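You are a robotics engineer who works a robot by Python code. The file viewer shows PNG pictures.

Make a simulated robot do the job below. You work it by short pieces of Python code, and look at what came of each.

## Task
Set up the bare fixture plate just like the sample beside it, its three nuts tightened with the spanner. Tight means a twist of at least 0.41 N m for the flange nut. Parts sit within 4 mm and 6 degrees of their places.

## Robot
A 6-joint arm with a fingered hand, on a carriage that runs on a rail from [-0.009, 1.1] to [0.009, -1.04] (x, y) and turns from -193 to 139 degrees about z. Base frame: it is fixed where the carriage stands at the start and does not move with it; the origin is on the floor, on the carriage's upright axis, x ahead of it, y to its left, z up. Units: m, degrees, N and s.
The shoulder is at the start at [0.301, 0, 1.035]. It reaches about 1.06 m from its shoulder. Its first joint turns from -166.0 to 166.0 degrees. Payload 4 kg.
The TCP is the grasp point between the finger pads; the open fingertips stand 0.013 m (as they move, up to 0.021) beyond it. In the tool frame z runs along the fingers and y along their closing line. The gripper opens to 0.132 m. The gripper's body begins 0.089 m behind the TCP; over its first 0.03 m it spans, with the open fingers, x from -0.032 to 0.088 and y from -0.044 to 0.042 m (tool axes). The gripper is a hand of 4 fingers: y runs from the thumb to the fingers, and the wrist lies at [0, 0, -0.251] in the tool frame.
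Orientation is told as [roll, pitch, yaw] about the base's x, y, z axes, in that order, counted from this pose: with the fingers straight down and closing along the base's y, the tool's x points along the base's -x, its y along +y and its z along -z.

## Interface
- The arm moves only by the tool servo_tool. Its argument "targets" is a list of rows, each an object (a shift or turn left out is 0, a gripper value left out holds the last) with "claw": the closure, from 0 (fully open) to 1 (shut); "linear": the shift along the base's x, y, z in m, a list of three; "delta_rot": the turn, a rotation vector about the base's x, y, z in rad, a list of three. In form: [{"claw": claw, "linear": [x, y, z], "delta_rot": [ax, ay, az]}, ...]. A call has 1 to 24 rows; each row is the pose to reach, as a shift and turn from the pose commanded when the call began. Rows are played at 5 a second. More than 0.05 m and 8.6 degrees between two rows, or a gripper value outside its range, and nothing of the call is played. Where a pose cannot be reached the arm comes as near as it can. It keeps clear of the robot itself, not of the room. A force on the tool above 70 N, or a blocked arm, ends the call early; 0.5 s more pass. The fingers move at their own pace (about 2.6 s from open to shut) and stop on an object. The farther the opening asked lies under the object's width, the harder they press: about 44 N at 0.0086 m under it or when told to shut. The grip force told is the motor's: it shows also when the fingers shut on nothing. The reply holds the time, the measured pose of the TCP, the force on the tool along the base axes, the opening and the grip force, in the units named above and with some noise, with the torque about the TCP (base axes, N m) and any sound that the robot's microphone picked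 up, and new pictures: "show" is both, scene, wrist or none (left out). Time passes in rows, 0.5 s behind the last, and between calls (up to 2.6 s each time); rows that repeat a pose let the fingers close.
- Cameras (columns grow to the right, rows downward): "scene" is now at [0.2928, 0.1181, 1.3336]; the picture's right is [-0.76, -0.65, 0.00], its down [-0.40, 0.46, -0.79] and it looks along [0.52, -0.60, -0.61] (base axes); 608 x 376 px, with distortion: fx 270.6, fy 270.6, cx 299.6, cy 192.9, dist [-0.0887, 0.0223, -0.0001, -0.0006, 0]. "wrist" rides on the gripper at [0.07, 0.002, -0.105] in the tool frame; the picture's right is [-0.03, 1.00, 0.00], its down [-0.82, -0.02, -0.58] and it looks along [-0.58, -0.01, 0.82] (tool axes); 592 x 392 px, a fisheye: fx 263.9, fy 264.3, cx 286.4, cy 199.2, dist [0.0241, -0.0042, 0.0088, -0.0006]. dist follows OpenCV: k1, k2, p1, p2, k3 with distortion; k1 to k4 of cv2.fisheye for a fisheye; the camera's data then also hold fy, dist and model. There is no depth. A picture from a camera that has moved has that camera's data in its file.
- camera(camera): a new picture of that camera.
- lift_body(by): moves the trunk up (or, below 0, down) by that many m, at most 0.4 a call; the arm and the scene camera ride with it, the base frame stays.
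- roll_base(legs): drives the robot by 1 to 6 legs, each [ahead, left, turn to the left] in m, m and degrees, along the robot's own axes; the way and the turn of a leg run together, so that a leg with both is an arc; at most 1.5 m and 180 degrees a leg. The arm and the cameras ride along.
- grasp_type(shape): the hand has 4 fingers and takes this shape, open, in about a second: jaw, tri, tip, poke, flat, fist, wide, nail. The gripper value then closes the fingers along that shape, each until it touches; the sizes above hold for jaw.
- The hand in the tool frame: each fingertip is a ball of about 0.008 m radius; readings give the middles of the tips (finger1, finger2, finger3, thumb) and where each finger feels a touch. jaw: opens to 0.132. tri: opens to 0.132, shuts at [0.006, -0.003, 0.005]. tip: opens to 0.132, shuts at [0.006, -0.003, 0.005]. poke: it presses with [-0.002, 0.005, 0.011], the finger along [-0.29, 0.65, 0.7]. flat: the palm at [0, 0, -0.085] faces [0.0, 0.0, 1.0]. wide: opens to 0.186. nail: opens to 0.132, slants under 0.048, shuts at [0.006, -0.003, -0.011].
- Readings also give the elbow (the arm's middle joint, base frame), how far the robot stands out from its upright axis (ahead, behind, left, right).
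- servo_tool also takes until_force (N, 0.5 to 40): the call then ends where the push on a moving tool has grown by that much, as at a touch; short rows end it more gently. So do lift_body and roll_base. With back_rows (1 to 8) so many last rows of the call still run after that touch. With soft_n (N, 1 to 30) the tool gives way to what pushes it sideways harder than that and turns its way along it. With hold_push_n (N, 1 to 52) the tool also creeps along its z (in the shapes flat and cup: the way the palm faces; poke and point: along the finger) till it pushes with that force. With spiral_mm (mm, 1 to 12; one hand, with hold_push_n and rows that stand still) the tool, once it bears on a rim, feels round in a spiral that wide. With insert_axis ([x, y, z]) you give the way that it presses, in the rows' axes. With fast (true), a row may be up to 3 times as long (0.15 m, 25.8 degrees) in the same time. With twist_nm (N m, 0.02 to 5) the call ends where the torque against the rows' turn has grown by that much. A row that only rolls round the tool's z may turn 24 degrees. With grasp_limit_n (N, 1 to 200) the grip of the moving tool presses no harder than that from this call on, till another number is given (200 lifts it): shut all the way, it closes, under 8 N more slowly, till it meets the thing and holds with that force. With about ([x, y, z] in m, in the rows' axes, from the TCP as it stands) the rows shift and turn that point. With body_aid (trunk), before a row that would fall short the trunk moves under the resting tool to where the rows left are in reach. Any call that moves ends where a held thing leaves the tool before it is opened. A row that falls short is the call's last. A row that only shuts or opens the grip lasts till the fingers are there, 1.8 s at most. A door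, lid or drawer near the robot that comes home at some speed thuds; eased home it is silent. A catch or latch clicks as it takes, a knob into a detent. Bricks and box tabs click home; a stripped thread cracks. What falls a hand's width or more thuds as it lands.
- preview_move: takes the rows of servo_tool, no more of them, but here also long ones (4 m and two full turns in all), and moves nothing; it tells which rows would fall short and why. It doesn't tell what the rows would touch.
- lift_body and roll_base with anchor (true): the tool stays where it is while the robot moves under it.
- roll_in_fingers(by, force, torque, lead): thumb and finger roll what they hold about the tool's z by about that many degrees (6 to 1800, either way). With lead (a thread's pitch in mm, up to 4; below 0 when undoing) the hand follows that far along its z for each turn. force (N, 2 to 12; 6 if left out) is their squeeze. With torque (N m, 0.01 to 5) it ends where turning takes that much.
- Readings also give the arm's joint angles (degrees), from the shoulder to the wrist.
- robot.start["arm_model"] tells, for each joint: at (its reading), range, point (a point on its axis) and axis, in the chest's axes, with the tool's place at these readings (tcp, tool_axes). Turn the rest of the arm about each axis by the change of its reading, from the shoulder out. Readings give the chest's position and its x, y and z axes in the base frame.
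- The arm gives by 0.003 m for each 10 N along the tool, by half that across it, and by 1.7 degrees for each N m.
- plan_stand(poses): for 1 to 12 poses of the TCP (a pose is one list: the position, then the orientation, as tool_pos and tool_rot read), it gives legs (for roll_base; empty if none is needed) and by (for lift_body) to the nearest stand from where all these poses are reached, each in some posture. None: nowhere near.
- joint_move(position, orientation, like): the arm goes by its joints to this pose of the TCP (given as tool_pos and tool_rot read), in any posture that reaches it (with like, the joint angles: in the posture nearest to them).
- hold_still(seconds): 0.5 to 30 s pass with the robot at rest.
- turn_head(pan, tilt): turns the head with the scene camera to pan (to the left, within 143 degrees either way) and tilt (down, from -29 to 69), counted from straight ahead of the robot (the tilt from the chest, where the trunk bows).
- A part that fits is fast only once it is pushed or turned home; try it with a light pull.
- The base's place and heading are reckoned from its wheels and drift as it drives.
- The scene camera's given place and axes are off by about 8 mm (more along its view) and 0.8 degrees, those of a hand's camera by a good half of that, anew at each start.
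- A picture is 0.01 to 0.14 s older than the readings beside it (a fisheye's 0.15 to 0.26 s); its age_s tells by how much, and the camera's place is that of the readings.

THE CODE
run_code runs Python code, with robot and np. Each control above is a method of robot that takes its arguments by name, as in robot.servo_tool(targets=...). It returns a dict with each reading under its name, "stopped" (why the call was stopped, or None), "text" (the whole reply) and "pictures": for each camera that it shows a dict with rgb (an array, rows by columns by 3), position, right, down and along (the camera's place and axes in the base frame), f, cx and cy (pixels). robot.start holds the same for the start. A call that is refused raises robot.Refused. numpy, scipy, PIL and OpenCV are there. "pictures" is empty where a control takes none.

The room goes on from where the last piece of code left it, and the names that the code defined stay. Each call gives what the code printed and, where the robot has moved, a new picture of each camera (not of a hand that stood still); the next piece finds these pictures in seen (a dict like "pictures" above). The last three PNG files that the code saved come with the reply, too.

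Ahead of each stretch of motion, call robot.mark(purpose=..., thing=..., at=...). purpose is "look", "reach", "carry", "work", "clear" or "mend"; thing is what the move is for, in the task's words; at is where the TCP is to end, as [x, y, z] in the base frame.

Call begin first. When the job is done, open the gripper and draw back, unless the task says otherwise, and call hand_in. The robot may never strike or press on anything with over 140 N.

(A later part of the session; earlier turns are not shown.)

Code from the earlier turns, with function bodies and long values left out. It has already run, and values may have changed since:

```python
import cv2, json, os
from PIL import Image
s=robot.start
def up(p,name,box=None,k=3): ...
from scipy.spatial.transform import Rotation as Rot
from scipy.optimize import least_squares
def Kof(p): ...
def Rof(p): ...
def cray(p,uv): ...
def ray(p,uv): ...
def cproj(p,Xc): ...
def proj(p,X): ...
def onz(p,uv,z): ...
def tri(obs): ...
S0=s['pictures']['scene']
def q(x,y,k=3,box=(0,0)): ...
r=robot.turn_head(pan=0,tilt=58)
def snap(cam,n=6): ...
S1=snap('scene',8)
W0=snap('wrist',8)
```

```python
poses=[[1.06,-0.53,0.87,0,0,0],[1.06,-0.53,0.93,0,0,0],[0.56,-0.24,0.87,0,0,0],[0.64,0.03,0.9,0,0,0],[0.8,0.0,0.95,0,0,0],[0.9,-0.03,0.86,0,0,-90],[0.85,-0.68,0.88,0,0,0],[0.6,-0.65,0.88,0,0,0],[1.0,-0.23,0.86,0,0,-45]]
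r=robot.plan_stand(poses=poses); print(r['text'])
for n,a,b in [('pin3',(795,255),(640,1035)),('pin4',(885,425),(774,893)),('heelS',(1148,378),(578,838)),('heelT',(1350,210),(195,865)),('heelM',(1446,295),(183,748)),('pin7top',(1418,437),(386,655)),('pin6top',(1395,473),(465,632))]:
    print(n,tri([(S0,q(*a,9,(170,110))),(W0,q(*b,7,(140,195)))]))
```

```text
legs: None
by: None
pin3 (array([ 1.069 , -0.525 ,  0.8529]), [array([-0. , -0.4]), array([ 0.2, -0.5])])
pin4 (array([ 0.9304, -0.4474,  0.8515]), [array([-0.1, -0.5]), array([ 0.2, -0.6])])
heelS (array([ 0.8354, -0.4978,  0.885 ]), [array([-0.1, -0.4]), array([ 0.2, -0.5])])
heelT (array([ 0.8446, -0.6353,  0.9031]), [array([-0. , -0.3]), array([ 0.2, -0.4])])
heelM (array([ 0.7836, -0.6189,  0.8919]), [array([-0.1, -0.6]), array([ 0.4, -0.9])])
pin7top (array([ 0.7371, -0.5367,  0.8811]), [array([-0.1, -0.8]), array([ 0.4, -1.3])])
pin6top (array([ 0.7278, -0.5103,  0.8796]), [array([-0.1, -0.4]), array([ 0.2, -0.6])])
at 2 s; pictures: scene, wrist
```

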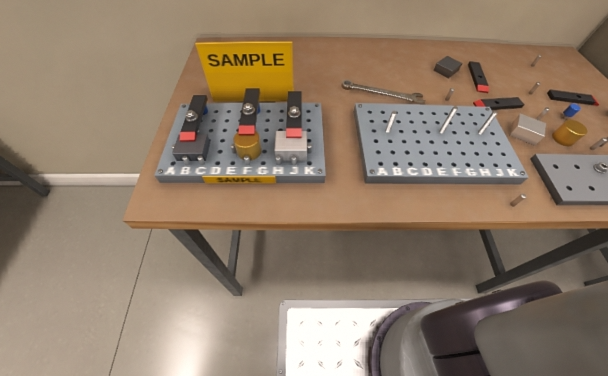

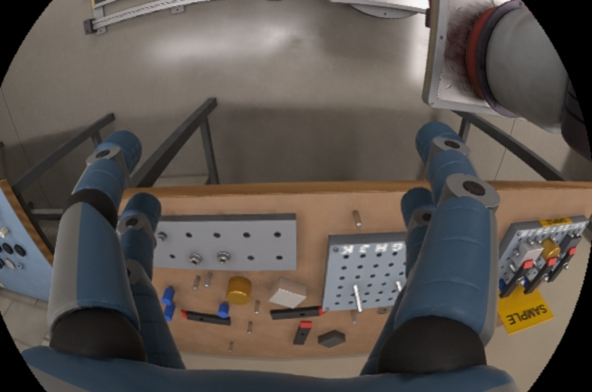

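```python
AM=s['arm_model']
def fk(qd):
    R=np.eye(3); t=np.zeros(3); pts=[]
    for i in range(7):
        ax=np.array(AM['axis'][i]); pt=np.array(AM['point'][i])
        pts.append(R@pt+t)
        if np.linalg.norm(ax)<.5: continue
        Ri=Rot.from_rotvec(ax/np.linalg.norm(ax)*np.radians(qd[i]-AM['at'][i])).as_matrix()
        t=R@(pt-Ri@pt)+t; R=R@Ri
    return R@np.array(AM['tcp'])+t, R@np.array(AM['tool_axes']).T, pts
R0=np.diag([-1.,1,-1])
def Rtool(rpy): return Rot.from_euler('xyz',rpy,degrees=True).as_matrix()@R0
def ik(pos,rpy,chest):
    Rt=Rtool(rpy); d=np.array(pos)-chest
    q1=-np.degrees(np.arctan2(d[1],d[0]))
    def f(x):
        p,R,_=fk([x[0],x[1],0,x[2],x[3],x[4],x[5]])
        return np.r_[(p-d)*1000,Rot.from_matrix(R@Rt.T).as_rotvec()*300]
    o=least_squares(f,[q1,30,90,0,60,-q1-rpy[2]-90]); return np.round(o.x,1),round(np.linalg.norm(o.fun),1)
for p in poses:
    r=robot.plan_stand(poses=[p]); print(p,r['legs'],r['by'], ik(p[:3],p[3:],np.array([0.303,-0.36,1.034])))
print(robot.plan_stand(poses=poses[2:])['text'])
```

```text
[1.06, -0.53, 0.87, 0, 0, 0] [[0.0043, -0.5169, 0.0]] 0.0 (array([  12.7,   65.1,   39.2,   -0. ,   75.6, -102.7]), np.float64(0.0))
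[1.06, -0.53, 0.93, 0, 0, 0] None None (array([  12.7,   63.6,   33.2,   -0. ,   83.1, -102.7]), np.float64(0.0))
[0.56, -0.24, 0.87, 0, 0, 0] [] 0.0 (array([-25. ,   7.5, 148.7,   0. ,  23.8, -65. ]), np.float64(0.0))
[0.64, 0.03, 0.9, 0, 0, 0] [] 0.0 (array([-49.2,  26.7, 109.5,  -0. ,  43.8, -40.8]), np.float64(0.0))
[0.8, 0.0, 0.95, 0, 0, 0] [] 0.0 (array([-35.9,  34.2,  87.1,  -0. ,  58.7, -54.1]), np.float64(0.0))
[0.9, -0.03, 0.86, 0, 0, -90] [] 0.0 (array([-28.9,  48.8,  74.4,  -0. ,  56.9,  28.9]), np.float64(0.0))
[0.85, -0.68, 0.88, 0, 0, 0] [[0.003, -0.3669, 0.0]] 0.0 (array([  30.3,   41.3,   85.9,   -0. ,   52.9, -120.3]), np.float64(0.0))
[0.6, -0.65, 0.88, 0, 0, 0] [[0.0012, -0.1419, 0.0]] 0.0 (array([  44.3,   18.7,  127.8,    0. ,   33.5, -134.3]), np.float64(0.0))
[1.0, -0.23, 0.86, 0, 0, -45] [[0.0012, -0.1419, 0.0]] 0.0 (array([-10.6,  52.6,  66.6,  -0. ,  60.8, -34.4]), np.float64(0.0))
legs: [[0.0012, -0.1419, 0.0], [0.0, 0.0, -15.0]]
by: -0.1
at 2 s; pictures: scene, wrist
```

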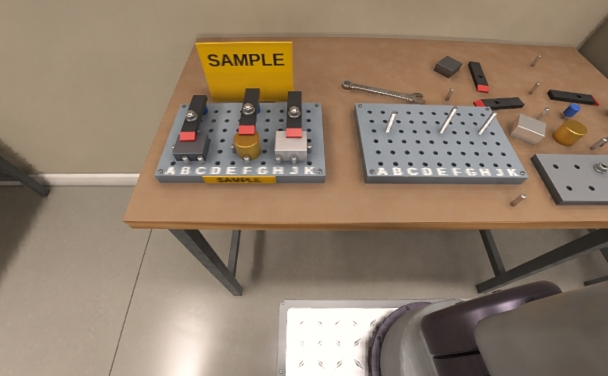

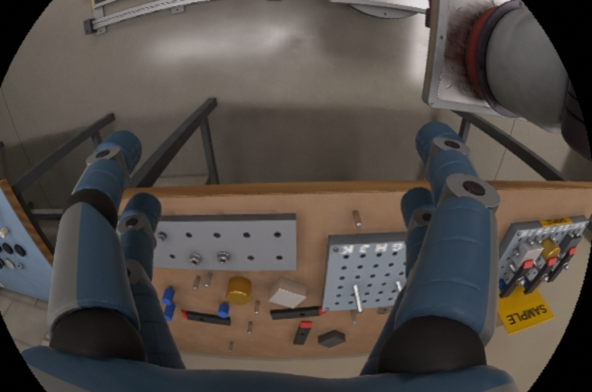

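```python
robot.mark(purpose='reach',thing='dowel pins and parts beside the bare fixture plate',at=[0.374,-0.74,1.085])
r=robot.roll_base(legs=[[0.0033,-0.40,0]])
print(r['text'])
S2=snap('scene',6); W1=snap('wrist',6)
up(S2,'a.png',k=3); up(W1,'b.png',k=3)
```

```text
t: 4.2
tool_pos: [0.3732, -0.7395, 1.0842]
tool_rot: [0.0, 0.0, -0.2]
ft_force: [-0.1, 0.0, 0.2]
wrist_torque: [-0.03, 0.0, -0.01]
gripper_width: 0.1317
finger_force: 0.1
shape: jaw
fingertips: [[0.0188, 0.0744, 0.0051], [-0.018, 0.0747, 0.0048], [-0.0187, -0.0738, 0.0049], [0.0179, -0.0737, 0.0052]]
joint angles: [78.2, -6.8, 0.0, 122.2, 0.0, 64.7, -168.2]
elbow: [0.3003, -0.3904, 1.4618]
trunk travel left (down, up): [-0.35, 0.278]
robot x, y, heading: [0.0026, -0.3976, -0.0]
stands out: [0.42, 0.3, 1.732, 0.871]
chest position: [0.3038, -0.3999, 1.0362]
chest axes: [[1.0, -0.0014, 0.0], [0.0014, 1.0, 0.0], [0.0, 0.0, 1.0]]
head pan, tilt: [0.0, 57.9]
at 4 s; pictures: scene, wrist, a.png, b.png
```

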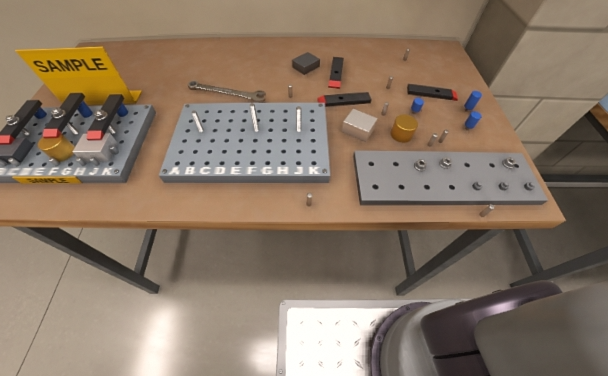

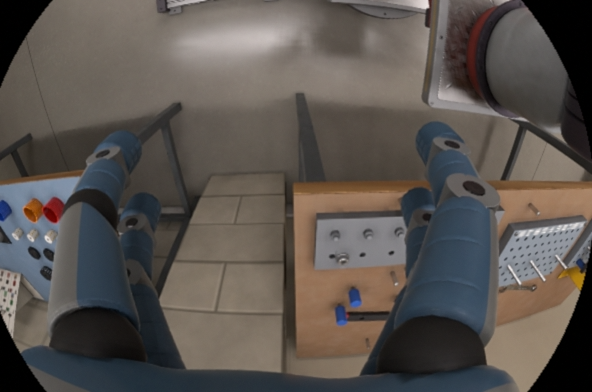

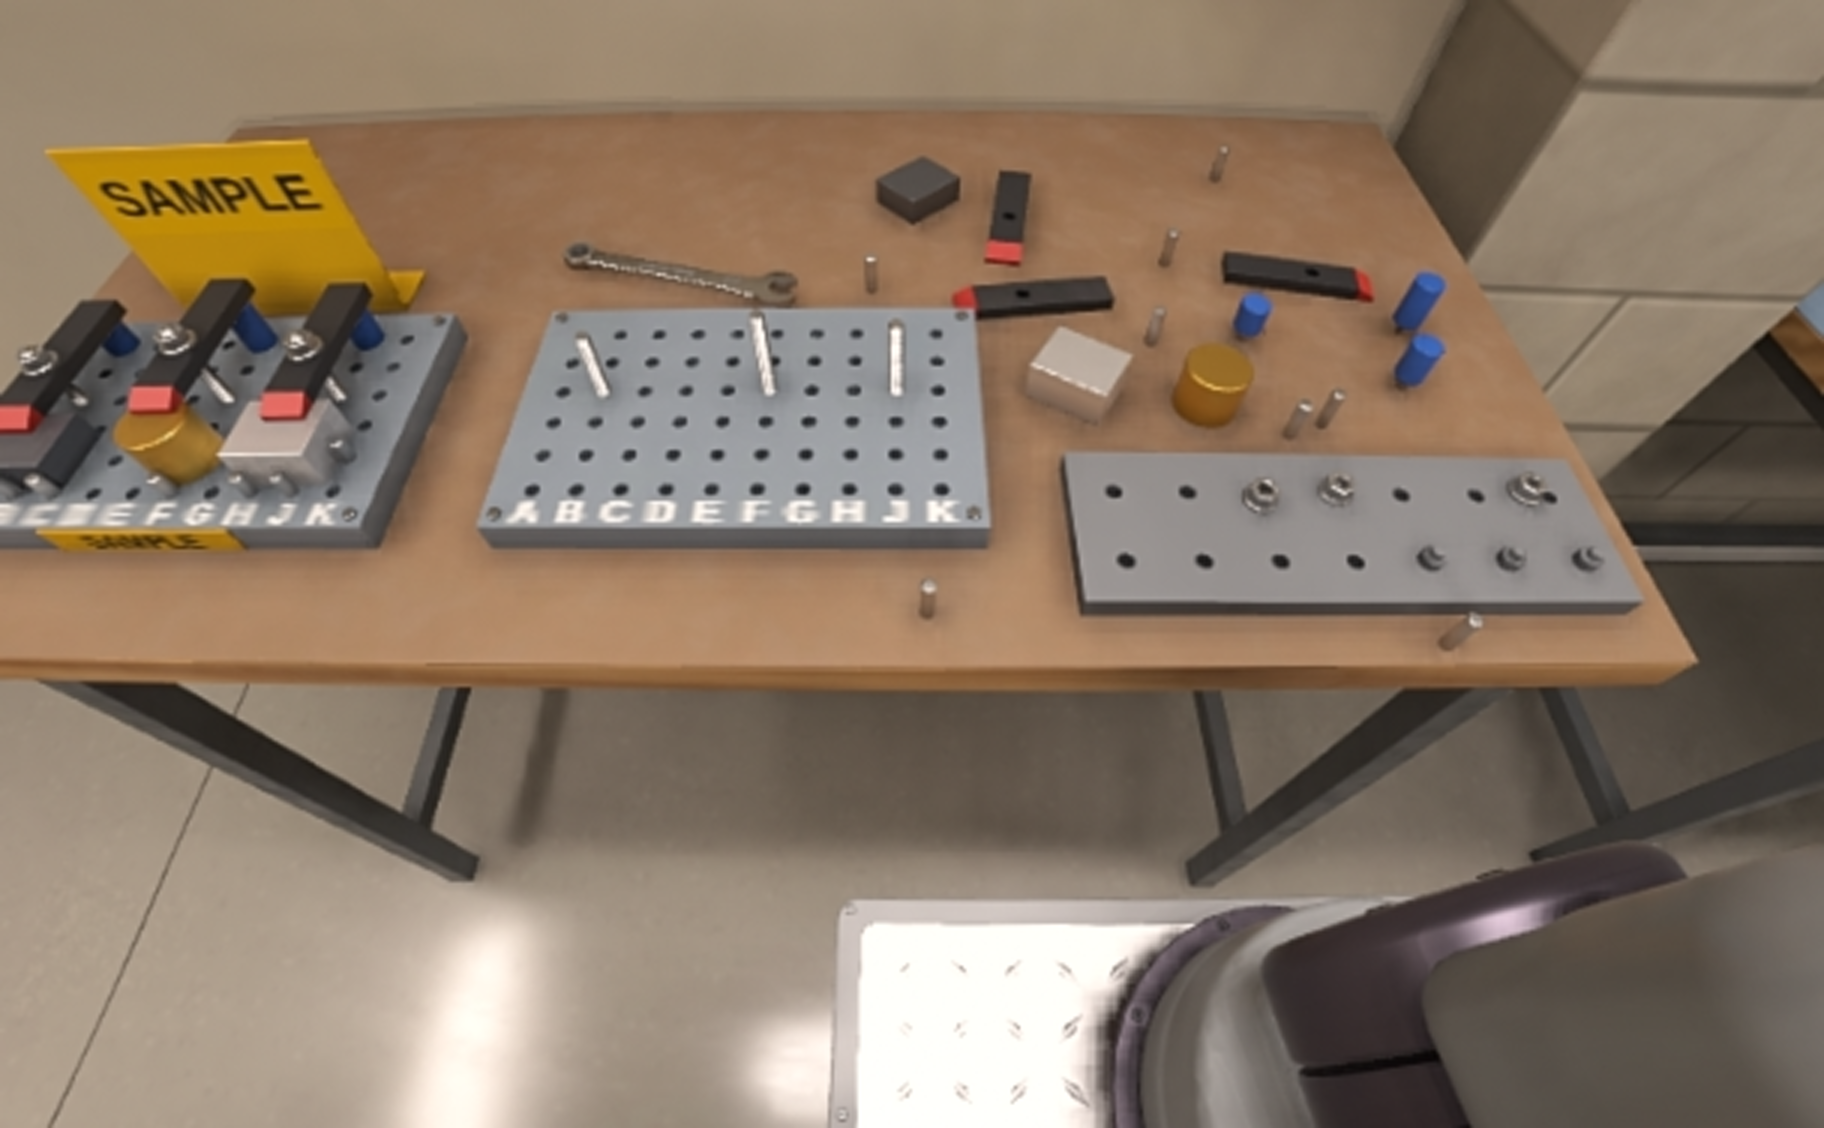

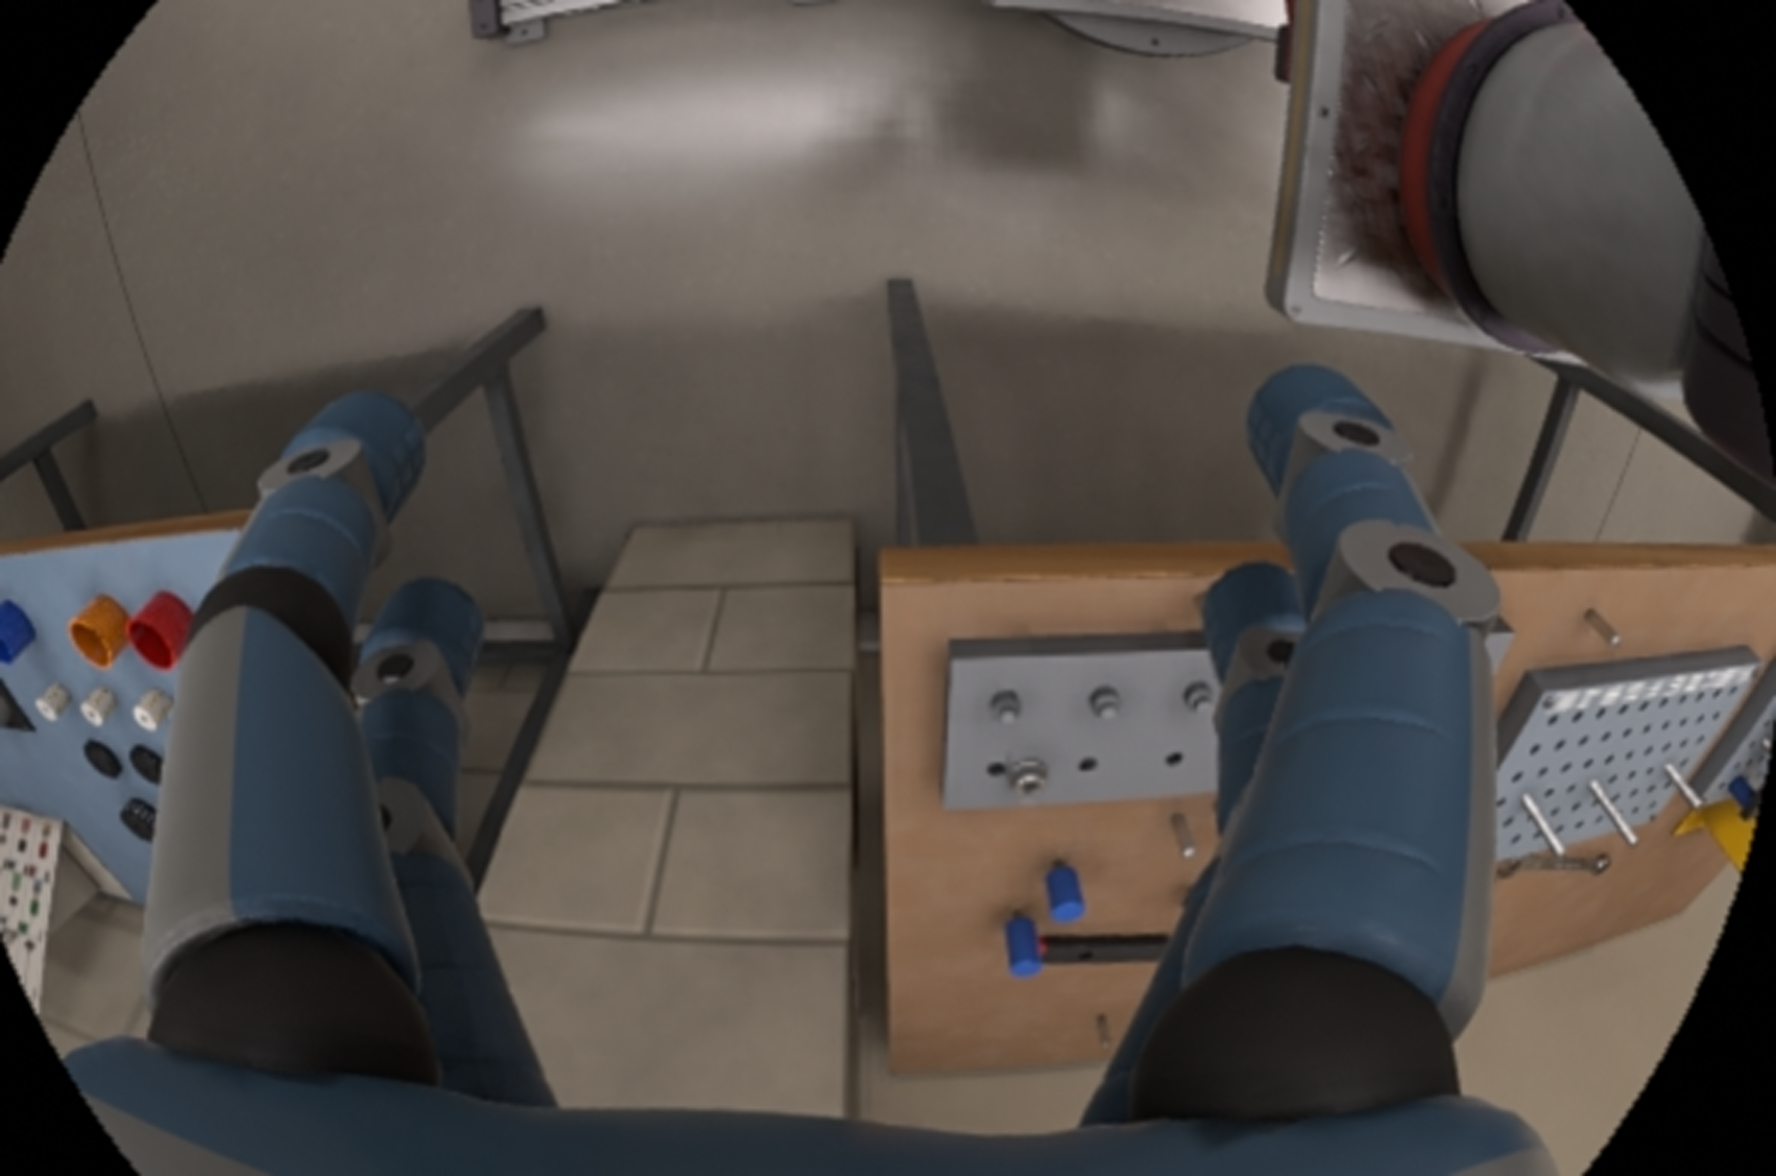

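```python
COLS='ABCDEFGHJK'
def gridpts(pl):
    x0,y0,z0,yaw,pit=pl
    c,s_=np.cos(yaw),np.sin(yaw)
    ij=np.array([(r_,-c_) for c_ in range(10) for r_ in range(6)],float)*pit
    return np.c_[x0+c*ij[:,0]-s_*ij[:,1],y0+s_*ij[:,0]+c*ij[:,1],np.full(60,z0)]
def hidx(n): return COLS.index(n[0])*6+int(n[1])-1
def blob(p,X,rad=0.0045,search=1.0):
    # dark-blob centroid on the plane z=X[2], near X ; returns pixel of its centre
    g=p['rgb'].astype(np.float32).mean(2)
    n=41; ext=rad*2.4
    c=np.array(X,float)
    for it in range(4):
        u=np.linspace(-ext,ext,n); gx,gy=np.meshgrid(u,u)
        P=np.c_[c[0]+gx.ravel(),c[1]+gy.ravel(),np.full(n*n,c[2])]
        uv=proj(p,P).astype(np.float32)
        if uv.min()<1 or uv[:,0].max()>g.shape[1]-2 or uv[:,1].max()>g.shape[0]-2: return None
        im=cv2.remap(g,uv[:,0].reshape(n,n),uv[:,1].reshape(n,n),cv2.INTER_LINEAR)
        rr=np.hypot(gx,gy); ring=im[(rr>rad*1.8)&(rr<rad*2.3)]
        bg=np.median(ring); lo=im[rr<rad*2].min()
        w=np.clip((bg-im)/(bg-lo+1e-6)-0.3,0,0.4)*(rr<rad*(2.3 if it<2 else 1.7))
        if w.sum()<1: return None
        c=c+np.array([(w*gx).sum(),(w*gy).sum(),0])/w.sum()
    if lo>0.55*bg or ring.std()>0.13*bg: return None
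    area=(((bg-im)/(bg-lo)>0.5)&(rr<rad*1.8)).sum()*(u[1]-u[0])**2
    return proj(p,c)[0],np.sqrt(area/np.pi),c
def finddots(p,G,rad=0.0045,maxd=0.008):
    out={}
    for i,X in enumerate(G):
        b=blob(p,X,rad)
        if b is not None and np.linalg.norm(b[2]-X)<maxd and 0.6*rad<b[1]<1.35*rad: out[i]=b
    return out
def showdots(p,d,name,k=3,box=None):
    im=cv2.resize(p['rgb'],None,fx=k,fy=k,interpolation=cv2.INTER_CUBIC)
    for i,b in d.items(): cv2.circle(im,tuple(np.round((b[0]+.5)*k-.5).astype(int)),2,(255,0,0),-1)
    if box: im=im[box[1]*k:box[3]*k,box[0]*k:box[2]*k]
    Image.fromarray(im).save(name)
def initpl(p,pts,z=0.875):
    def f(x): 
        G=gridpts([x[0],x[1],z,x[2],x[3]]); return np.concatenate([onz(p,uv,z)[0][:2]-G[hidx(n)][:2] for n,uv in pts.items()])
    x=least_squares(f,[.64,.03,0,.03]).x; return [x[0],x[1],z,x[2],x[3]]
D={}
for nm,p,pts in [('S1',S1,{'A1':q(1142,491),'K1':q(1527,496),'A6':q(1109,336),'K6':q(1448,344)}),
                 ('S2',S2,{'A1':q(533,489),'K1':q(942,489),'C6':q(620,334),'K6':q(935,334)}),
                 ('S0',S0,{'A1':q(563,863),'A6':q(455,743),'K1':q(1037,958,9,(170,110)),'K6':q(680,738,9,(170,110))}),
                 ('W0',W0,{'K1':q(1442,432,7,(140,195)),'K6':q(1379,759,7,(140,195)),'G1':q(1783,410,7,(140,195))}),
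                 ('S1s',S1,{'A1':q(208,794,9,(150,75)),'K1':q(1434,792,9,(150,75)),'K6':q(1426,326,9,(150,75)),'C6':q(596,327,9,(150,75))})]:
    pl=initpl(p,pts); d=finddots(p,gridpts(pl)); D[nm]=d
    print(nm,np.array(pl),len(d),np.mean([b[1] for b in d.values()]))
showdots(S2,D['S2'],'a.png',6,(150,90,340,190)); showdots(W0,D['W0'],'b.png',6,(310,220,420,330))
```

```text
S1 [ 0.6437  0.0268  0.875  -0.0019  0.0309] 53 0.004601518558215825
S2 [0.643  0.0501 0.875  0.0212 0.0319] 22 0.004680798377720565
S0 [ 0.6518  0.037   0.875  -0.0054  0.0307] 53 0.004556188178771006
W0 [0.6506 0.0392 0.875  0.0051 0.0311] 24 0.00461808075733146
S1s [ 0.6465  0.4499  0.875  -0.0055  0.0309] 21 0.004561165097199099
at 4 s; pictures: a.png, b.png
```

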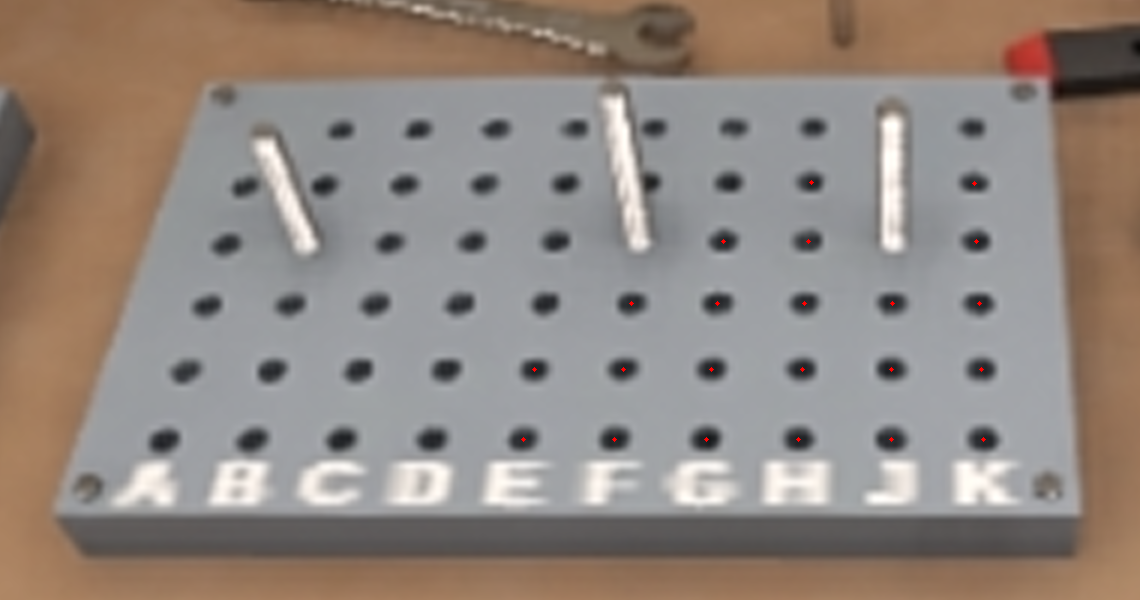

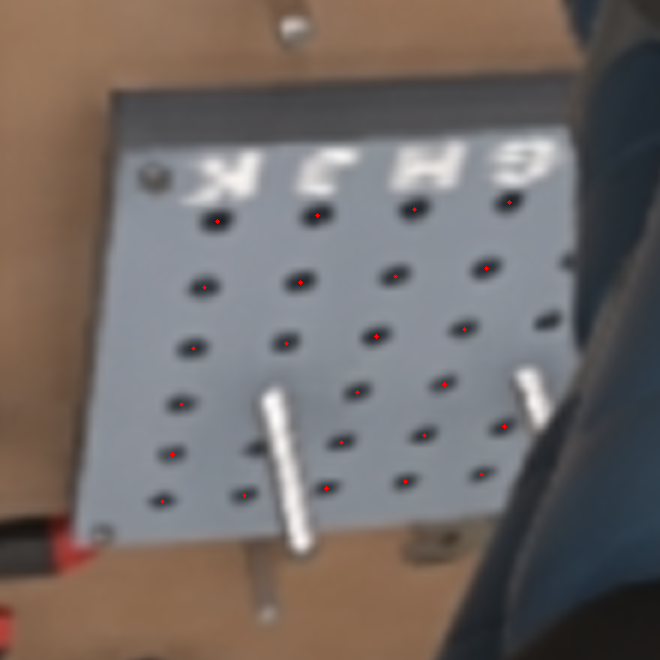

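```python
pl=initpl(S2,{'A1':q(533,489),'K1':q(942,489),'B6':q(620,334),'K6':q(935,334)}); D['S2']=finddots(S2,gridpts(pl)); print(np.array(pl),len(D['S2']))
for i in range(4):
    r=robot.camera(camera='wrist'); p=r['pictures']['wrist']
    print(r.get('t'),r.get('tool_pos'),r.get('tool_rot'),p['position'],p['right'],p['down'],r.get('joint angles'))
print(r.keys()); print(r['text'])
print(W0['position'],W0['right'],W0['down']); print(S2['position'],S2['right'],S2['down'])
```

```text
[ 0.6498  0.0394  0.875  -0.0056  0.0309] 53
None None None [ 0.3049 -0.738   1.1888] [0.0258 0.9996 0.0003] [ 0.8165 -0.0213  0.577 ] None
None None None [ 0.3049 -0.738   1.1888] [0.0258 0.9996 0.0003] [ 0.8165 -0.0213  0.577 ] None
None None None [ 0.3049 -0.738   1.1888] [0.0258 0.9996 0.0003] [ 0.8165 -0.0213  0.577 ] None
None None None [ 0.3049 -0.738   1.1888] [0.0258 0.9996 0.0003] [ 0.8165 -0.0213  0.577 ] None
dict_keys(['stopped', 'text', 'taken', 'pictures'])
taken
[ 0.3024 -0.3377  1.1892] [0.0246 0.9997 0.0002] [ 0.8159 -0.0202  0.5779]
[ 0.3085 -0.2108  1.303 ] [-0.001 -1.     0.   ] [-0.8474  0.0008 -0.531 ]
at 4 s; pictures: none, as the robot has not moved
```

```python
def corr(p,m,base=None):
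    R=Rof(p); pos=np.array(p['position'])+R@m[:3]; R=R@Rot.from_rotvec(m[3:6]).as_matrix()
    if base is not None:
        Rb=Rot.from_rotvec([0,0,base[2]]).as_matrix(); pos=Rb@pos+np.array([base[0],base[1],0]); R=Rb@R
    o=dict(p); o['position']=pos; o['right'],o['down'],o['along']=R.T; return o
VIEWS=[dict(p=S0,d=D['S0'],cam='s',pre=1,pl=0),dict(p=S1,d=D['S1'],cam='s',pre=1,pl=0),dict(p=S1,d=D['S1s'],cam='s',pre=1,pl=1),dict(p=S2,d=D['S2'],cam='s',pre=0,pl=0),dict(p=W0,d=D['W0'],cam='w',pre=1,pl=0)]
CAL=dict(ms=np.zeros(6),mw=np.zeros(6),pl=np.array([0.65,0.039,0.875,-0.005,0.031]),sp=np.array([0.6465,0.45,-0.005]),b=np.zeros(3))
def bundle(verbose=True,sp_=0.0004,sr_=0.0012,extra=None):
    n=len(VIEWS)
    def unpack(x): return x[:6],x[6:12],x[12:17],x[17:20],x[20:23],x[23:].reshape(n,6)
    def f(x,split=False):
        ms,mw,pl,sp,b,e=unpack(x); res=[]
        for v,ei in zip(VIEWS,e):
            c=corr(corr(v['p'],ms if v['cam']=='s' else mw,b if v['pre'] else None),ei)
            G=gridpts(pl if v['pl']==0 else [sp[0],sp[1],pl[2],sp[2],pl[4]])
            idx=list(v['d']); res.append(((proj(c,G[idx])-np.array([v['d'][i][0] for i in idx]))/0.15).ravel())
        if split: return res
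        res+= [ms/np.r_[.006,.006,.01,[.012]*3],mw/np.r_[.003,.003,.005,[.007]*3],b/np.array([.002,.003,.003]),(e/np.r_[[sp_]*3,[sr_]*3]).ravel()]
        if extra: res.append(extra(ms,mw,pl))
        return np.concatenate(res)
    x0=np.r_[CAL['ms'],CAL['mw'],CAL['pl'],CAL['sp'],CAL['b'],np.zeros(6*n)]
    o=least_squares(f,x0,x_scale=0.001,loss='soft_l1',f_scale=2.0)
    ms,mw,pl,sp,b,e=unpack(o.x); CAL.update(ms=ms,mw=mw,pl=pl,sp=sp,b=b)
    sd=np.sqrt(np.diag(np.linalg.inv(o.jac.T@o.jac)))
    if verbose:
        print('ms',ms*1000,'sd',sd[:6]*1000); print('mw',mw*1000,'sd',sd[6:12]*1000); print('pl',pl*1000,'sd',sd[12:17]*1000); print('sp',sp,'b',b*1000)
        for v,r_,ei in zip(VIEWS,f(o.x,True),e): print(v['cam'],len(v['d']),'rms px %.3f'%(r_.std()*.15),np.round(ei*1000,2))
bundle()
```

```text
ms [ 5.0926 -3.1593  8.3583  3.6487 -3.4505 -8.8478] sd [1.6239 2.6762 2.7942 0.909  1.9887 2.5361]
mw [ 2.3951  1.5096  6.9705 -4.381  -3.3418 -0.5996] sd [2.6795 2.5094 2.9654 2.0899 2.8108 2.9815]
pl [646.5309  30.5349 881.9018   6.6189  30.1586] sd [2.9823 2.7477 3.722  3.2389 0.1748]
sp [0.6432 0.4423 0.0065] b [0.8404 1.783  0.2945]
s 53 rms px 0.056 [ 0.02 -0.11 -0.04 -0.05  0.52 -0.03]
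s 53 rms px 0.050 [-0.03  0.05  0.05  0.23 -0.35 -0.05]
s 21 rms px 0.177 [-0.    0.1   0.16 -0.27  0.01 -0.01]
s 53 rms px 0.047 [ 0.03 -0.06 -0.16  0.12 -0.21  0.01]
w 24 rms px 0.064 [ 0.04  0.03  0.04 -0.12 -0.1  -0.02]
at 4 s; pictures: none, as the robot has not moved
```

```python
ST={'r':r}
LOG=[]
def keep(r):
    ST['r']=r; ST['pos']=np.array(r['tool_pos']); ST['rpy']=np.array(r['tool_rot']); LOG.append({k:v for k,v in r.items() if k!='pictures'}); return r
def brief(r,full=False):
    keys=['t','stopped','tool_pos','tool_rot','ft_force','wrist_torque','gripper_width','finger_force']
    print(' | '.join('%s %s'%(k,r.get(k)) for k in keys))
    known=set(keys)|{'text','pictures','shape','fingertips','joint angles','elbow','trunk travel left (down, up)','robot x, y, heading','stands out','chest position','chest axes','head pan, tilt'}
    ex={k:v for k,v in r.items() if k not in known}
    if ex: print('   ',ex)
    if full: print('    tips',r['fingertips'],'q',r['joint angles'])
def RZ(rpy): return Rot.from_euler('xyz',rpy,degrees=True)
def path(wps,vmax=0.04,wmax=8.0,claw=None,claw_at=(0,1),nmin=2,rpy0=None,pos0=None,smooth=0.03):
    """wps: list of (pos, yaw or rpy). Rounded polyline, eased in and out; rows relative to the commanded pose."""
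    p0=CMD['pos'] if pos0 is None else pos0; r0=CMD['rpy'] if rpy0 is None else rpy0
    P=[np.r_[p0,r0]]
    for p_,o in wps:
        o=P[-1][3:] if o is None else (np.array([0,0,o],float) if np.isscalar(o) else np.array(o,float))
        P.append(np.r_[p_,o])
    P=np.array(P,float)
    # round the corners
    Q=[P[0]]
    for i in range(1,len(P)-1):
        a,b,c=P[i-1],P[i],P[i+1]; la=np.linalg.norm((b-a)[:3]); lc=np.linalg.norm((c-b)[:3])
        fa=min(.45,smooth/max(la,1e-6)); fc=min(.45,smooth/max(lc,1e-6)); A=b+(a-b)*fa; C=b+(c-b)*fc
        for t in np.linspace(0,1,7): Q.append((1-t)**2*A+2*t*(1-t)*b+t*t*C)
    Q.append(P[-1]); Q=np.array(Q); d=np.diff(Q,axis=0)
    L=np.r_[0,np.cumsum(np.maximum(np.linalg.norm(d[:,:3],axis=1)/vmax,np.linalg.norm(d[:,3:],axis=1)/wmax)+1e-9)]
    T=L[-1]; ramp=[.3,.65]; n=max(nmin,int(np.ceil(T+2.1)) if T>1.2 else int(np.ceil(T*2)))
    w=np.ones(n)
    if n>=4: w[:2]=ramp; w[-2:]=ramp[::-1]
    sN=np.cumsum(w)/w.sum()*T
    out=np.array([[np.interp(x,L,Q[:,k]) for k in range(6)] for x in sN])
    cl=[None]*n
    if claw is not None:
        for i in range(n):
            if (i+1)/n>=claw_at[0]: cl[i]=claw
    return out,cl
def play(poses,cl=None,hold=0,**kw):
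    poses=list(poses)+[poses[-1]]*hold; cl=(list(cl)+[cl[-1]]*hold) if cl is not None else [None]*len(poses)
    nch=int(np.ceil(len(poses)/24)); per=int(np.ceil(len(poses)/nch))
    for k in range(0,len(poses),per):
        rows=[]
        for P_,c in zip(poses[k:k+per],cl[k:k+per]):
            row={'linear':[float(x) for x in P_[:3]-CMD['pos']],'delta_rot':[float(x) for x in (RZ(P_[3:])*RZ(CMD['rpy']).inv()).as_rotvec()]}
            if c is not None: row['claw']=float(c)
            rows.append(row)
        r=keep(robot.servo_tool(targets=rows,**kw))
        if r['stopped'] or 'hold_push_n' in kw or 'soft_n' in kw:
            sync(P_[3:]); 
            if r['stopped']: break
        else: CMD['pos']=np.array(P_[:3]); CMD['rpy']=np.array(P_[3:])
    return r
def sync(ref=None):
    ref=CMD['rpy'] if ref is None else ref
    CMD['pos']=ST['pos'].copy(); o=ST['rpy'].copy(); o[2]+=360*np.round((ref[2]-o[2])/360); CMD['rpy']=o
def go(wps,hold=0,kw={},**k2):
    P_,cl=path(wps,**k2); return play(P_,cl,hold,**kw)
robot.mark(purpose='reach',thing='first dowel pin',at=[0.565,-0.235,0.95])
r=keep(robot.grasp_type(shape='tip')); print(r['text'])
CMD={'pos':ST['pos'].copy(),'rpy':ST['rpy'].copy()}
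r=go([([0.52,-0.68,1.06],0),([0.62,-0.52,1.02],0)],claw=0.6,smooth=0.08); brief(r,1)
W2=snap('wrist',4); S3=snap('scene',4); W2['r']=r
up(W2,'a.png',k=3); up(S3,'b.png',k=3)
```

```text
t: 5.1
tool_pos: [0.3741, -0.7405, 1.084]
tool_rot: [0.0, 0.0, -0.2]
ft_force: [-0.5, 0.4, 0.6]
wrist_torque: [-0.01, 0.0, -0.06]
gripper_width: 0.1317
finger_force: 0.2
shape: tip
fingertips: [[0.0188, 0.0744, 0.0051], [-0.018, 0.0747, 0.0048], [-0.0187, -0.0738, 0.0049], [0.0179, -0.0737, 0.0052]]
joint angles: [78.2, -6.8, 0.0, 122.2, 0.0, 64.6, -168.2]
elbow: [0.3003, -0.3904, 1.4618]
trunk travel left (down, up): [-0.35, 0.278]
robot x, y, heading: [0.0027, -0.4004, -0.0]
stands out: [0.42, 0.3, 1.732, 0.87]
chest position: [0.3032, -0.4001, 1.0348]
chest axes: [[1.0, -0.0014, 0.0], [0.0014, 1.0, 0.0], [0.0, 0.0, 1.0]]
head pan, tilt: [0.0, 57.9]
t 7.8 | stopped None | tool_pos [0.6199, -0.5194, 1.0206] | tool_rot [-0.1, 0.0, -0.2] | ft_force [0.1, 0.6, -0.1] | wrist_torque [0.01, 0.03, -0.01] | gripper_width 0.0527 | finger_force 0.0
    {"joints allow a turn about the tool's z of": [280.0, -60.0]}
    tips [[0.0179, 0.0345, 0.0043], [-0.0179, 0.0338, 0.0049], [-0.0181, -0.0338, 0.005], [0.0178, -0.034, 0.0051]] q [20.3, -4.1, 0.0, 130.1, -0.1, 54.0, -110.2]
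at 8 s; pictures: scene, wrist, a.png, b.png
```

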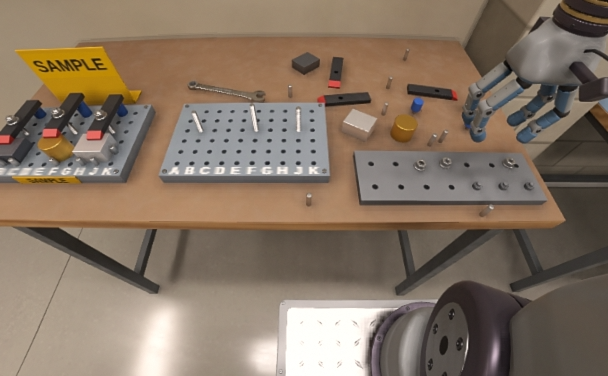

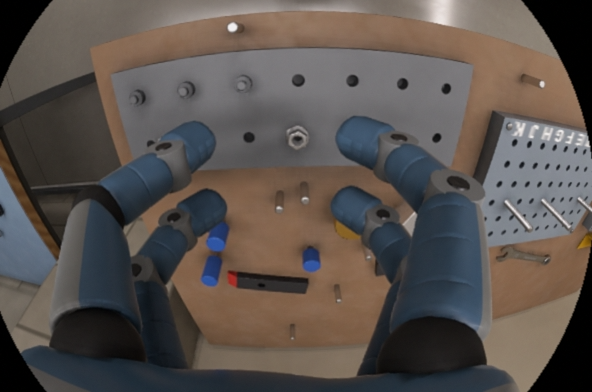

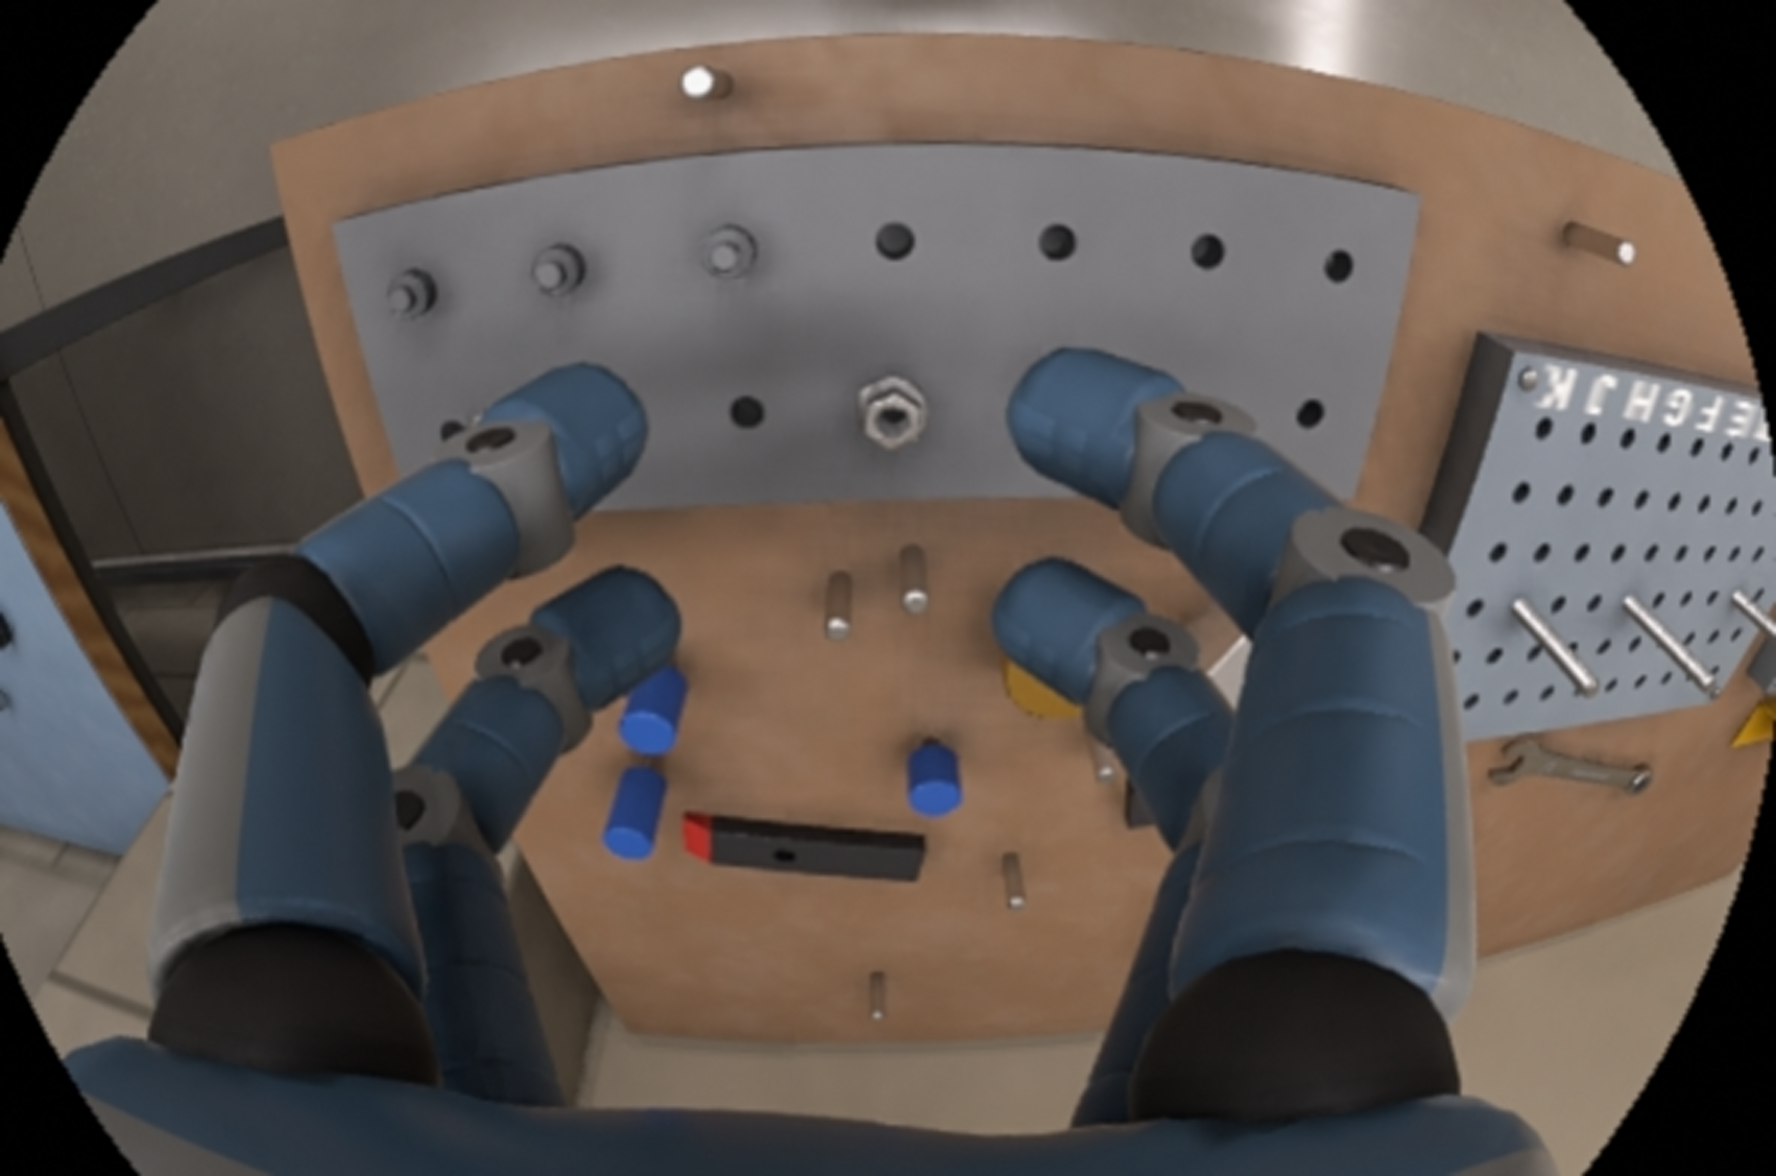

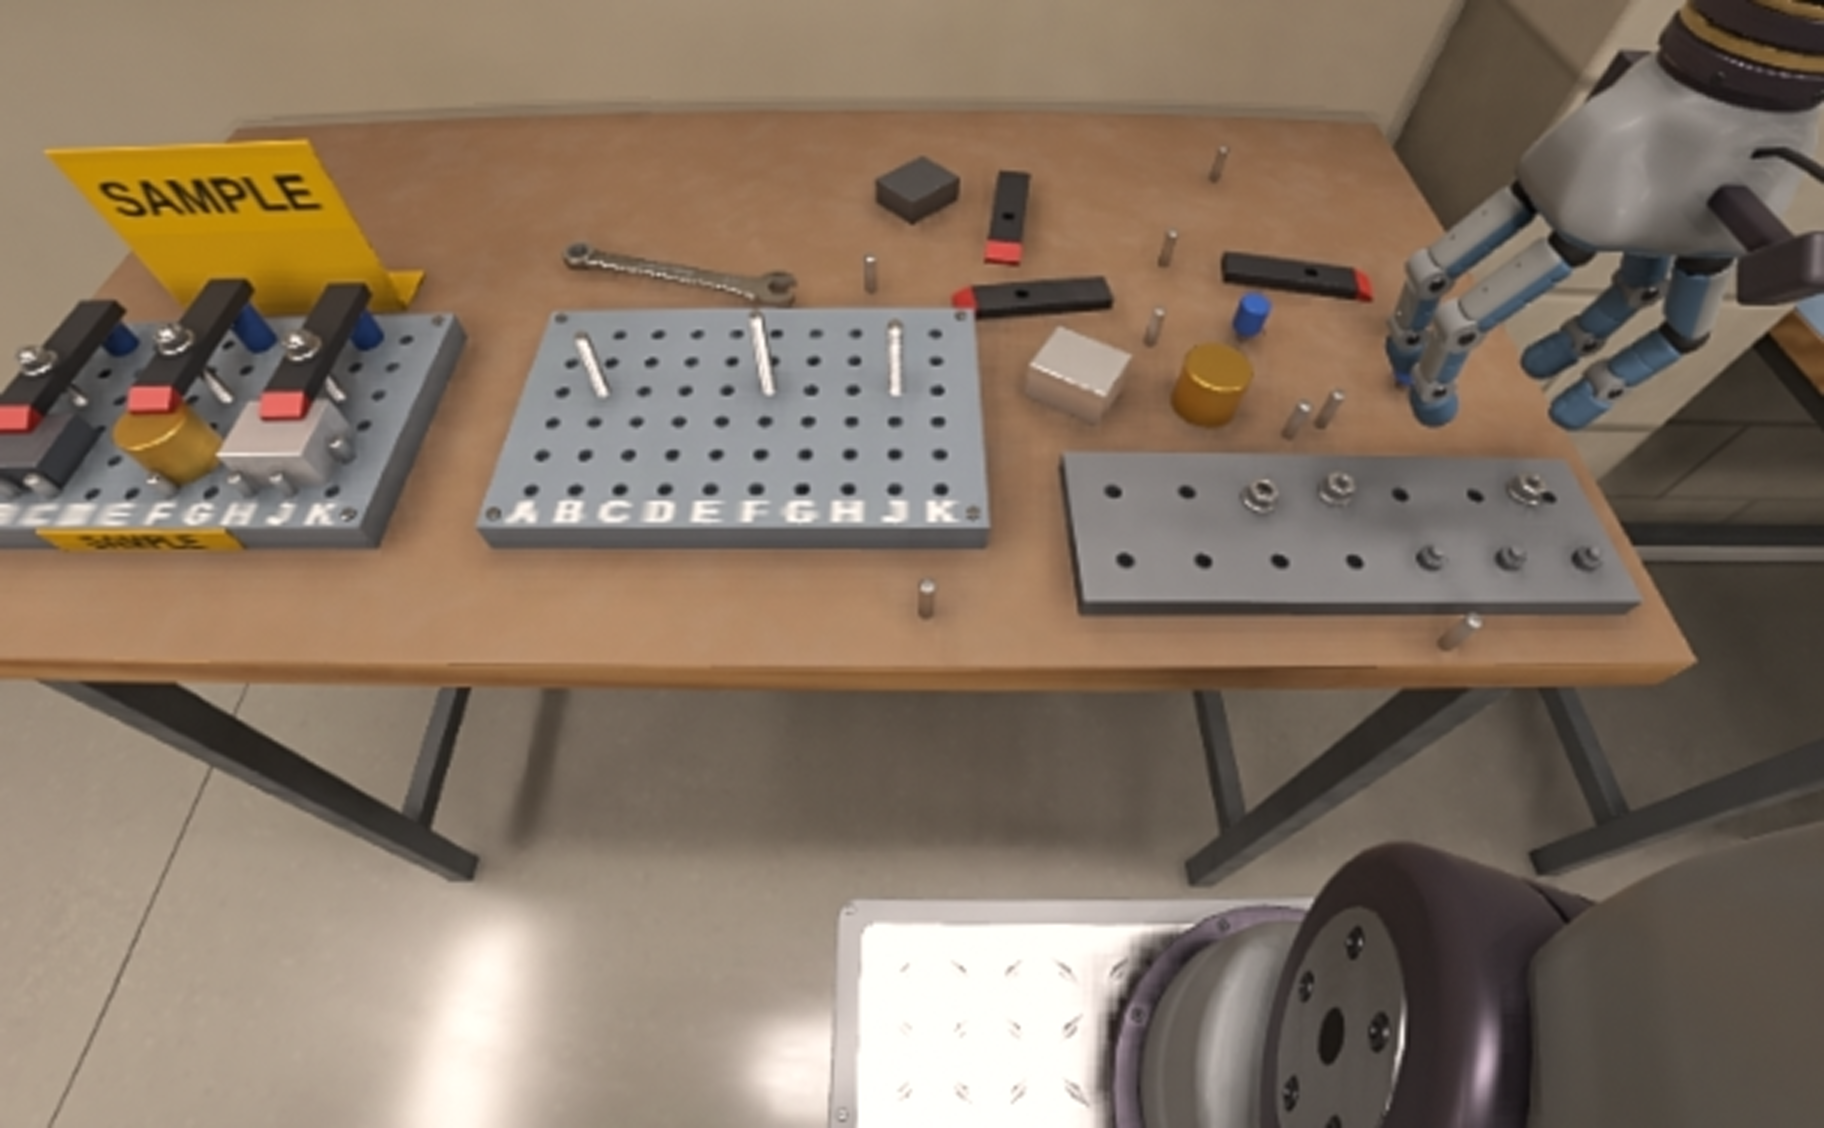

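```python
def cw(p): return corr(p,CAL['mw'])
def cs(p): return corr(p,CAL['ms'])
def addview(p,cam):
    c=cw(p) if cam=='w' else cs(p)
    d=finddots(c,gridpts(CAL['pl']),rad=0.0044,maxd=0.007)
    if len(d)>=6: VIEWS.append(dict(p=p,d=d,cam=cam,pre=0,pl=0))
    return d
d=addview(W2,'w'); addview(S3,'s'); bundle()
P1,e=tri([(cw(W2),q(1626,252)),(cs(S3),q(927,586))]); print(P1,e)
r=go([([P1[0]+0.02,P1[1]-0.03,0.97],0),([P1[0]+0.006,P1[1]+0.003,0.94],0)],claw=0.8,smooth=0.05); brief(r,1)
W3=snap('wrist',4); S4=snap('scene',4); W3['r']=r
up(W3,'a.png',k=3); up(S4,'b.png',(230,60,420,230),6)
```

```text
ms [  5.5247  -1.7868   9.2686   3.5981  -4.5673 -10.0645] sd [1.5485 2.3768 2.7298 0.8044 1.4646 1.9624]
mw [ 4.5176  1.3009  7.7303 -4.5652 -5.5844 -3.4587] sd [1.7912 2.4161 2.7526 1.1694 1.6724 2.1725]
pl [644.2197  29.9132 881.743    8.0689  30.0575] sd [1.7284 1.9162 3.5866 2.4202 0.0975]
sp [0.6403 0.4404 0.0077] b [-0.024   0.7323  0.0128]
s 53 rms px 0.055 [ 0.   -0.12 -0.02  0.01  0.36  0.08]
s 53 rms px 0.050 [ 0.03  0.02  0.08  0.28 -0.19 -0.27]
s 21 rms px 0.177 [-0.    0.11  0.17 -0.31  0.08 -0.05]
s 53 rms px 0.047 [ 0.01  0.   -0.18  0.   -0.11 -0.02]
w 24 rms px 0.067 [ 0.08 -0.08 -0.    0.03  0.87  0.32]
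w 40 rms px 0.197 [-0.02  0.1   0.04 -0.16 -1.06 -0.42]
s 53 rms px 0.044 [-0.02 -0.02 -0.04  0.05 -0.18  0.18]
[ 0.5673 -0.231   0.8901] [array([-0.1, -0.2]), array([-0. , -0.1])]
t 10.1 | stopped None | tool_pos [0.5727, -0.228, 0.9407] | tool_rot [-0.2, 0.0, -0.1] | ft_force [-0.1, -0.4, 0.4] | wrist_torque [-0.02, 0.01, 0.03] | gripper_width 0.0271 | finger_force 0.0
    {"joints allow a turn about the tool's z of": [230.0, -110.0]}
    tips [[0.0184, 0.0206, 0.0045], [-0.0179, 0.0205, 0.005], [-0.0181, -0.0209, 0.0046], [0.0181, -0.0206, 0.0052]] q [-33.1, 1.5, 0.0, 139.1, -0.3, 39.5, -56.8]
at 10 s; pictures: scene, wrist, a.png, b.png
```

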